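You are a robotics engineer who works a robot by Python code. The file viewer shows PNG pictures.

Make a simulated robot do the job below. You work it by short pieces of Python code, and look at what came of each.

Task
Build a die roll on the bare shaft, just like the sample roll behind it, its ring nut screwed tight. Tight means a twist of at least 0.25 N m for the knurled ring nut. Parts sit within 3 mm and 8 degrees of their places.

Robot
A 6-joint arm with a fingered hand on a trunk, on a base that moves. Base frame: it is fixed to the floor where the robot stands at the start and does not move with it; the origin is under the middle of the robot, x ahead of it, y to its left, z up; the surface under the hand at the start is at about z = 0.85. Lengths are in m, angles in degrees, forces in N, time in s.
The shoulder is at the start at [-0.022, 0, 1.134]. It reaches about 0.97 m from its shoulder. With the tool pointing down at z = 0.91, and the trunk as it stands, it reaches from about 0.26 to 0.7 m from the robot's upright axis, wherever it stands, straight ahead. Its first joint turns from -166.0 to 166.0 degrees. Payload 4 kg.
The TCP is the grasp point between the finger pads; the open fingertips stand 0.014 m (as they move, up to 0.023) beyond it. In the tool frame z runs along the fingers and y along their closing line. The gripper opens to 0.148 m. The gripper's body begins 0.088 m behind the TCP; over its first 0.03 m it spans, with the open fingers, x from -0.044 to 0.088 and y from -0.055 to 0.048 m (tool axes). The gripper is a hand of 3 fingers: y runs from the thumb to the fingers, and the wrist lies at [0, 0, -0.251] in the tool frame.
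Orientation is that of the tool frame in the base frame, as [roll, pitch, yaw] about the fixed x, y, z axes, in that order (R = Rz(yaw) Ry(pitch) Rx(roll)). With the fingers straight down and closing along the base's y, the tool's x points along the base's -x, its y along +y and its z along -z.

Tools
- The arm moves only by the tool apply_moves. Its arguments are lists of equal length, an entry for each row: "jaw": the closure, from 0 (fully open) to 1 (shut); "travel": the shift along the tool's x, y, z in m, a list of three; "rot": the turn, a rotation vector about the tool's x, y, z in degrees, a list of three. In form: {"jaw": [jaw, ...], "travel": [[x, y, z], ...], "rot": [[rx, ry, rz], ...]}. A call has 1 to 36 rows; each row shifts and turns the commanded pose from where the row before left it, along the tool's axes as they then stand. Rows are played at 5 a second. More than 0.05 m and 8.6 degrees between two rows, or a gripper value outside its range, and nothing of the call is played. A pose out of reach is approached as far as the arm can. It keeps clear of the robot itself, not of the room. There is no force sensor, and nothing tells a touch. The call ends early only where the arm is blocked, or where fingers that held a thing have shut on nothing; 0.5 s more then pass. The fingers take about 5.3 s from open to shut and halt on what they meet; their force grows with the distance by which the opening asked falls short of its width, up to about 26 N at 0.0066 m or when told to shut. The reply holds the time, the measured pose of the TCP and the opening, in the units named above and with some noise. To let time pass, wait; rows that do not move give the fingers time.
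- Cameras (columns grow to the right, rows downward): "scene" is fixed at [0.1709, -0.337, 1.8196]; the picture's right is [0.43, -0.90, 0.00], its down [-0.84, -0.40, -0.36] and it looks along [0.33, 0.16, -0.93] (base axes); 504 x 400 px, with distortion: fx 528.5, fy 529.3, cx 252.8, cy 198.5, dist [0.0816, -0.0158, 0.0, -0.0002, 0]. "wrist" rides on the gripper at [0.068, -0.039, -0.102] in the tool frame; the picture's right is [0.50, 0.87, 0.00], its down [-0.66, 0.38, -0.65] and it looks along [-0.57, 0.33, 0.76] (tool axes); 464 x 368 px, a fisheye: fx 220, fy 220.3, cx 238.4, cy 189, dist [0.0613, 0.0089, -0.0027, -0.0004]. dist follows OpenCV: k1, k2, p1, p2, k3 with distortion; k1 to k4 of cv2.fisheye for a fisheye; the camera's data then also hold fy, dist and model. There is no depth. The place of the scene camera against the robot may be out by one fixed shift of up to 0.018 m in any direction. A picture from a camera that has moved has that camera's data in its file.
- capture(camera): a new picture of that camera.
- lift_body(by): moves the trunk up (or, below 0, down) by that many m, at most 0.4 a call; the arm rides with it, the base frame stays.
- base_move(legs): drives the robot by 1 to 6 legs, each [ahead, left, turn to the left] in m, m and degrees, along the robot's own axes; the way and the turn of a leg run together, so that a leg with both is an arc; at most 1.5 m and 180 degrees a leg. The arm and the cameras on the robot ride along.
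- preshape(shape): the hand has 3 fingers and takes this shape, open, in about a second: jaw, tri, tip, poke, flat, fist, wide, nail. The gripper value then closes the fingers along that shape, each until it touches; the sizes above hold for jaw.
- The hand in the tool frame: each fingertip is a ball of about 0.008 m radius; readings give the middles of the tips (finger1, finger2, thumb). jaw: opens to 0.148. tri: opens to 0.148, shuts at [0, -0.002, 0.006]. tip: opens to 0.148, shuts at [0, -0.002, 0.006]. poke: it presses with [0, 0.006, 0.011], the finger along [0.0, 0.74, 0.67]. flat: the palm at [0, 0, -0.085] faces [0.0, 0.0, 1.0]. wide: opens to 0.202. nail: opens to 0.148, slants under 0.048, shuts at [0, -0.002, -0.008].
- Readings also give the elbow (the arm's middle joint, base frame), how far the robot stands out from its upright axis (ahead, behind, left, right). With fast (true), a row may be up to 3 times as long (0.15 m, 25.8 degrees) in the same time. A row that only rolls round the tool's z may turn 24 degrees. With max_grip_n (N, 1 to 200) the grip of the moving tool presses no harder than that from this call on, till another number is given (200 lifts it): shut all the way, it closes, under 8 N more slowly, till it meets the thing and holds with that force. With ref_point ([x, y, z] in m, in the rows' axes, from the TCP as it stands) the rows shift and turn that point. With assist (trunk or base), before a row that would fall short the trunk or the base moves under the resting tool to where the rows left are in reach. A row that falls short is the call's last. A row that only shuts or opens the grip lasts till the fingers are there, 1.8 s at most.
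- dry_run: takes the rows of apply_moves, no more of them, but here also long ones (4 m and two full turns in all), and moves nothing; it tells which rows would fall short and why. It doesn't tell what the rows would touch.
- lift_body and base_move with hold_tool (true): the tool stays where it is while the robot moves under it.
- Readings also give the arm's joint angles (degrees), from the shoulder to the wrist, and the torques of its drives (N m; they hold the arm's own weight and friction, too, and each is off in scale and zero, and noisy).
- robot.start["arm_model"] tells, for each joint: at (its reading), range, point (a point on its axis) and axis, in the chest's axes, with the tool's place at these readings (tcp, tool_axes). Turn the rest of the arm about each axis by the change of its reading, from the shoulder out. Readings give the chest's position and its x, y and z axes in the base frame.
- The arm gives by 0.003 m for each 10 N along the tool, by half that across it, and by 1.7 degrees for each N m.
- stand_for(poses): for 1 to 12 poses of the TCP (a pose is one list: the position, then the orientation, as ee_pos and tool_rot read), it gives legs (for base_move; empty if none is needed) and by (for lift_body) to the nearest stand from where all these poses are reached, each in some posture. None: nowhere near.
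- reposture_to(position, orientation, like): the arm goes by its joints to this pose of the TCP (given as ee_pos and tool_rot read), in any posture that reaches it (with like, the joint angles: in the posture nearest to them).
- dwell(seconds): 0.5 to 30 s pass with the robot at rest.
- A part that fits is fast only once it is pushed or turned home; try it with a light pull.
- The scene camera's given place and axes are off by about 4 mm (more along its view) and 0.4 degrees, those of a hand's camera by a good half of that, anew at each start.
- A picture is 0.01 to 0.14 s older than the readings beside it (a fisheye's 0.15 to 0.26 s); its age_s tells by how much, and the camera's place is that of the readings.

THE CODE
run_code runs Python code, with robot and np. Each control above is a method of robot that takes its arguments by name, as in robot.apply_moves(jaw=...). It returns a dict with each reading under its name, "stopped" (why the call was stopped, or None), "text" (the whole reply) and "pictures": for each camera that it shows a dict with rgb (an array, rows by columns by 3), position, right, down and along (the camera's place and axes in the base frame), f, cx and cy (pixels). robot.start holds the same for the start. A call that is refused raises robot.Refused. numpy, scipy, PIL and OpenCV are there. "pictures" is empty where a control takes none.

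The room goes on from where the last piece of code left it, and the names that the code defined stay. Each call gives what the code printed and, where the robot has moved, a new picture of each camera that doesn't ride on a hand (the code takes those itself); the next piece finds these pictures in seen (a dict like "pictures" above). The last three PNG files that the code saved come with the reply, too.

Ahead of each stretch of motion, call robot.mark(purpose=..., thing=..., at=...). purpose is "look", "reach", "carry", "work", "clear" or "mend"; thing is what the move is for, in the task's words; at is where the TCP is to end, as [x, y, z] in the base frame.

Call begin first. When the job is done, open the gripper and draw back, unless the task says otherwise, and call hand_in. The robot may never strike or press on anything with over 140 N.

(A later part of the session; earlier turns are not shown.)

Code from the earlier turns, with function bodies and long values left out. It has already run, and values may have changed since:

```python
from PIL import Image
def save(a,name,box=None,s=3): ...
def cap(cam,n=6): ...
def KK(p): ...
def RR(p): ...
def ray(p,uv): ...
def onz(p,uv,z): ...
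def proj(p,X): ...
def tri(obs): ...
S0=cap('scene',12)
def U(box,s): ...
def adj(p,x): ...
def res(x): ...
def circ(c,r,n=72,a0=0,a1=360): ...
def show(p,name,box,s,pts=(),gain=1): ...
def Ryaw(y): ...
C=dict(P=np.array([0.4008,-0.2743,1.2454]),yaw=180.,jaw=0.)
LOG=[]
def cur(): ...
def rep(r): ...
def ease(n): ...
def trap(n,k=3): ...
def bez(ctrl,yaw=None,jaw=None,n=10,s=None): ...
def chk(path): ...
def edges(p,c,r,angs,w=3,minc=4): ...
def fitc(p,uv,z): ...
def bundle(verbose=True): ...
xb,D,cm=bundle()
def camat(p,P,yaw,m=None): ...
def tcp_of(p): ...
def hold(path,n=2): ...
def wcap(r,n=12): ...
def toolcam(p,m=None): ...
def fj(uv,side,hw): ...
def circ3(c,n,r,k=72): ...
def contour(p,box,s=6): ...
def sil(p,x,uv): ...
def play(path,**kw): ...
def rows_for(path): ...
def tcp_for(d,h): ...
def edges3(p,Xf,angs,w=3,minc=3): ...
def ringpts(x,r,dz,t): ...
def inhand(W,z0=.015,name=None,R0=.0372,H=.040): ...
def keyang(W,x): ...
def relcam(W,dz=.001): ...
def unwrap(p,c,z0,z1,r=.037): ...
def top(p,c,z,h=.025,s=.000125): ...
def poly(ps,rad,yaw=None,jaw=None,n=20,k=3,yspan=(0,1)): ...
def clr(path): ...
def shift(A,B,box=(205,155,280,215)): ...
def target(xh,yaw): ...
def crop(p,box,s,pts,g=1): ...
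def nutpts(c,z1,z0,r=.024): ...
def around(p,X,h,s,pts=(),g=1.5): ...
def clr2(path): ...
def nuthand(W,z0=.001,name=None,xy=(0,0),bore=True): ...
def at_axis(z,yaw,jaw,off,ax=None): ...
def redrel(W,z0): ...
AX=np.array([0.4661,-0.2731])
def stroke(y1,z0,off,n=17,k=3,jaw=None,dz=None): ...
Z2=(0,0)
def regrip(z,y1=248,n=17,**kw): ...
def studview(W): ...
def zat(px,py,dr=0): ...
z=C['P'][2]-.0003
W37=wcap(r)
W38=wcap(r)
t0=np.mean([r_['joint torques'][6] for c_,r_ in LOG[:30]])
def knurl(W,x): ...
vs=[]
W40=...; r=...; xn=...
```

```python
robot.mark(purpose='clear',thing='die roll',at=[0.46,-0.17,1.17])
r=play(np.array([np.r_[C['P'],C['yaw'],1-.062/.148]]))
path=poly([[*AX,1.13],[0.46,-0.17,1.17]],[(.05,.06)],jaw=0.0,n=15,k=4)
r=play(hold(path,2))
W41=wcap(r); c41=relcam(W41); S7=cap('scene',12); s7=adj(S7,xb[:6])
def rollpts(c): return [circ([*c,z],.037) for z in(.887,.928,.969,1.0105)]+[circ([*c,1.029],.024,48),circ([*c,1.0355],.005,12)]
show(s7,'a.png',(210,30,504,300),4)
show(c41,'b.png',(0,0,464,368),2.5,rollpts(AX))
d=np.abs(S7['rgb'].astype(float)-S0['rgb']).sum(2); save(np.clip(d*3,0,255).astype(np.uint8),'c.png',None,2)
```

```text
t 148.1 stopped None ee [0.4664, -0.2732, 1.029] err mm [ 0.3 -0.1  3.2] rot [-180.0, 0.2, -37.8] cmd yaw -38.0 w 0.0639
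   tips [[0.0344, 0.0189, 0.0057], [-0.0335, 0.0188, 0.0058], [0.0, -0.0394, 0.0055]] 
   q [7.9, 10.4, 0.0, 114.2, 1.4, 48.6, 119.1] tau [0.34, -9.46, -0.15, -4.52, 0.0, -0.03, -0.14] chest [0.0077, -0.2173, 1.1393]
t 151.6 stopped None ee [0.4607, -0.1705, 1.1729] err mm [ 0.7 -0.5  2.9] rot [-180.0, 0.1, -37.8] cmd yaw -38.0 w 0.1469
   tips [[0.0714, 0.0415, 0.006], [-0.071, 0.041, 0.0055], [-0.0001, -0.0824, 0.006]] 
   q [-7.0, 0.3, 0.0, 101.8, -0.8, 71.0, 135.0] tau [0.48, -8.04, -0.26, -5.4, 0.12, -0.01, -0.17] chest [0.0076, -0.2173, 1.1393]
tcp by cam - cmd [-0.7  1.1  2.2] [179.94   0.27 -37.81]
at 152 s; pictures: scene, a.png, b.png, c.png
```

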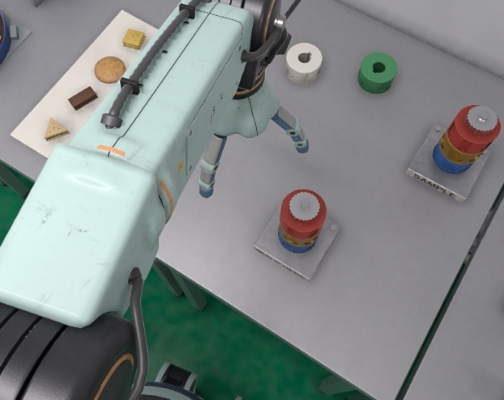

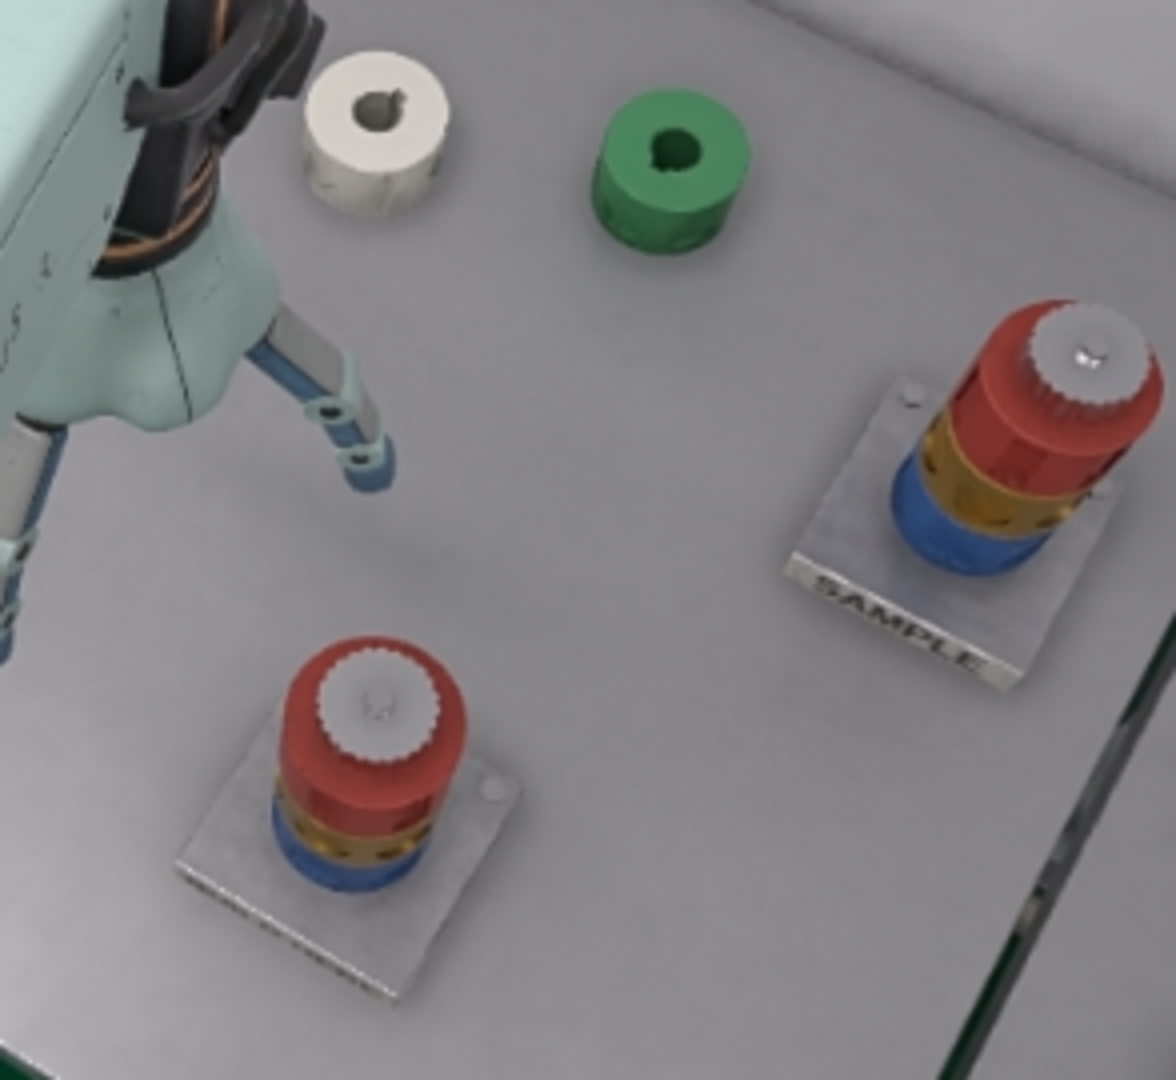

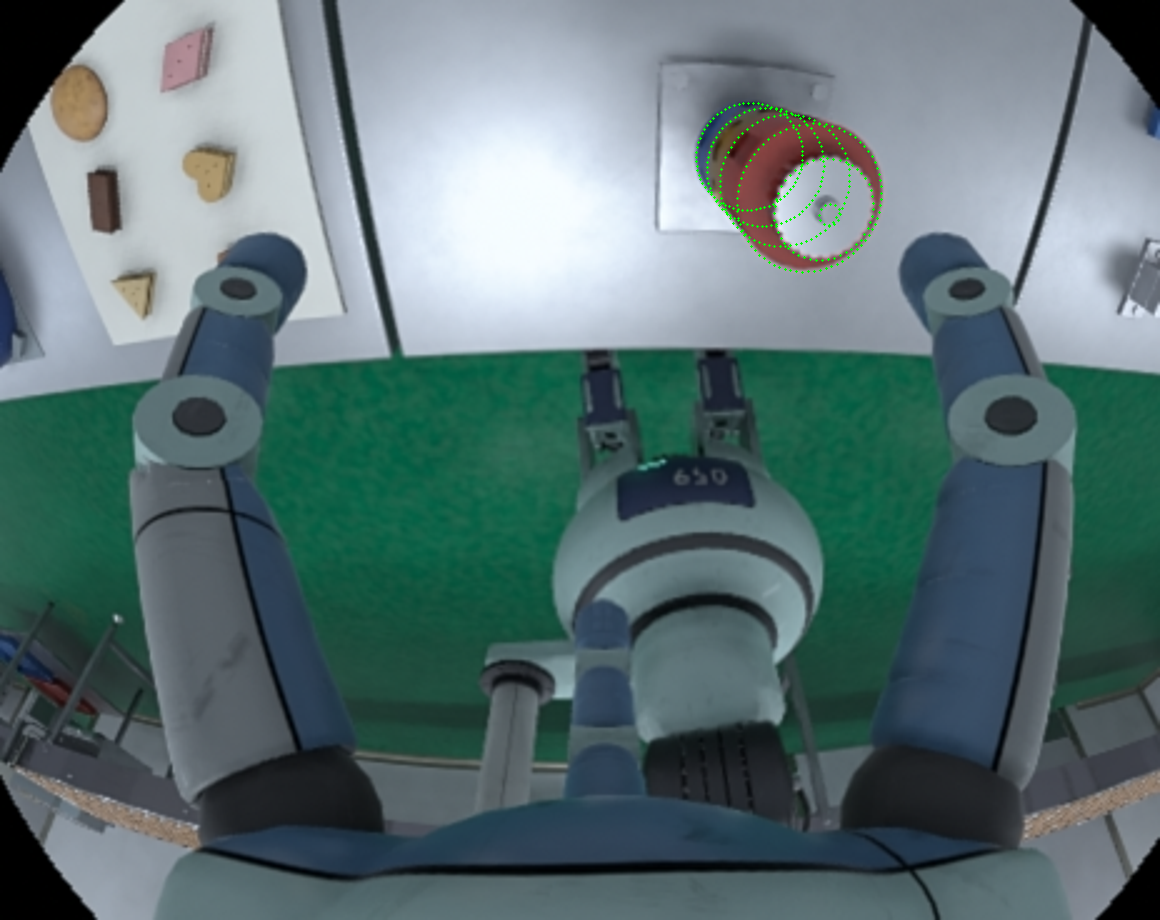

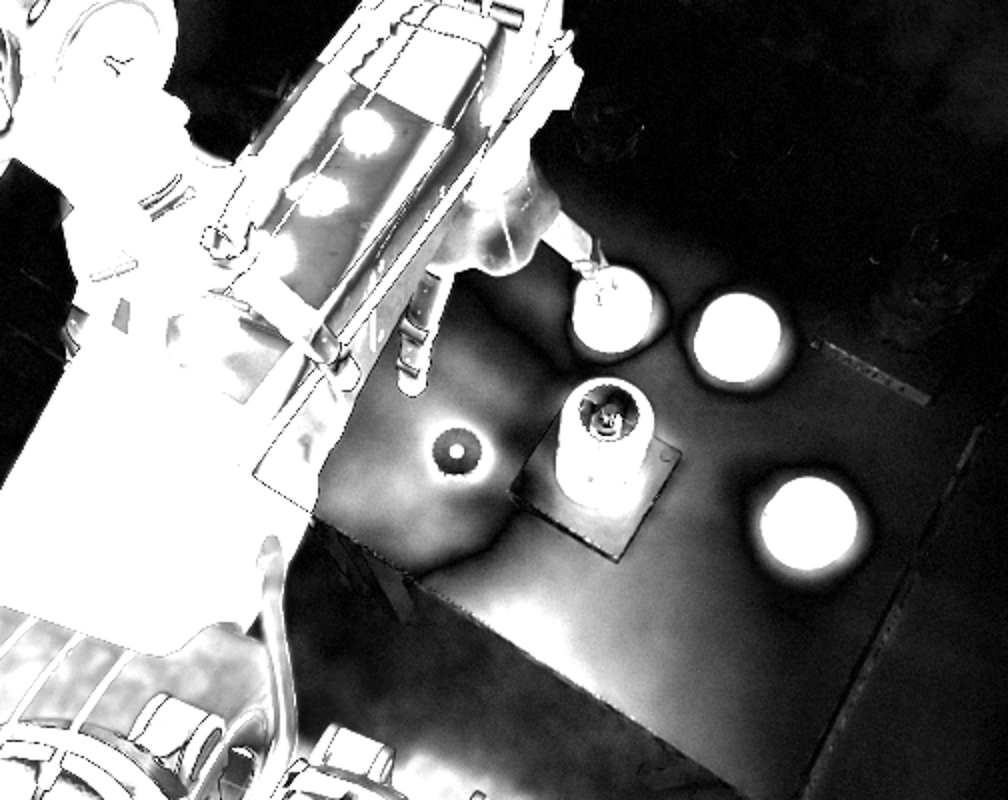

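Request:
hand_in()

```text
Handed in.
```

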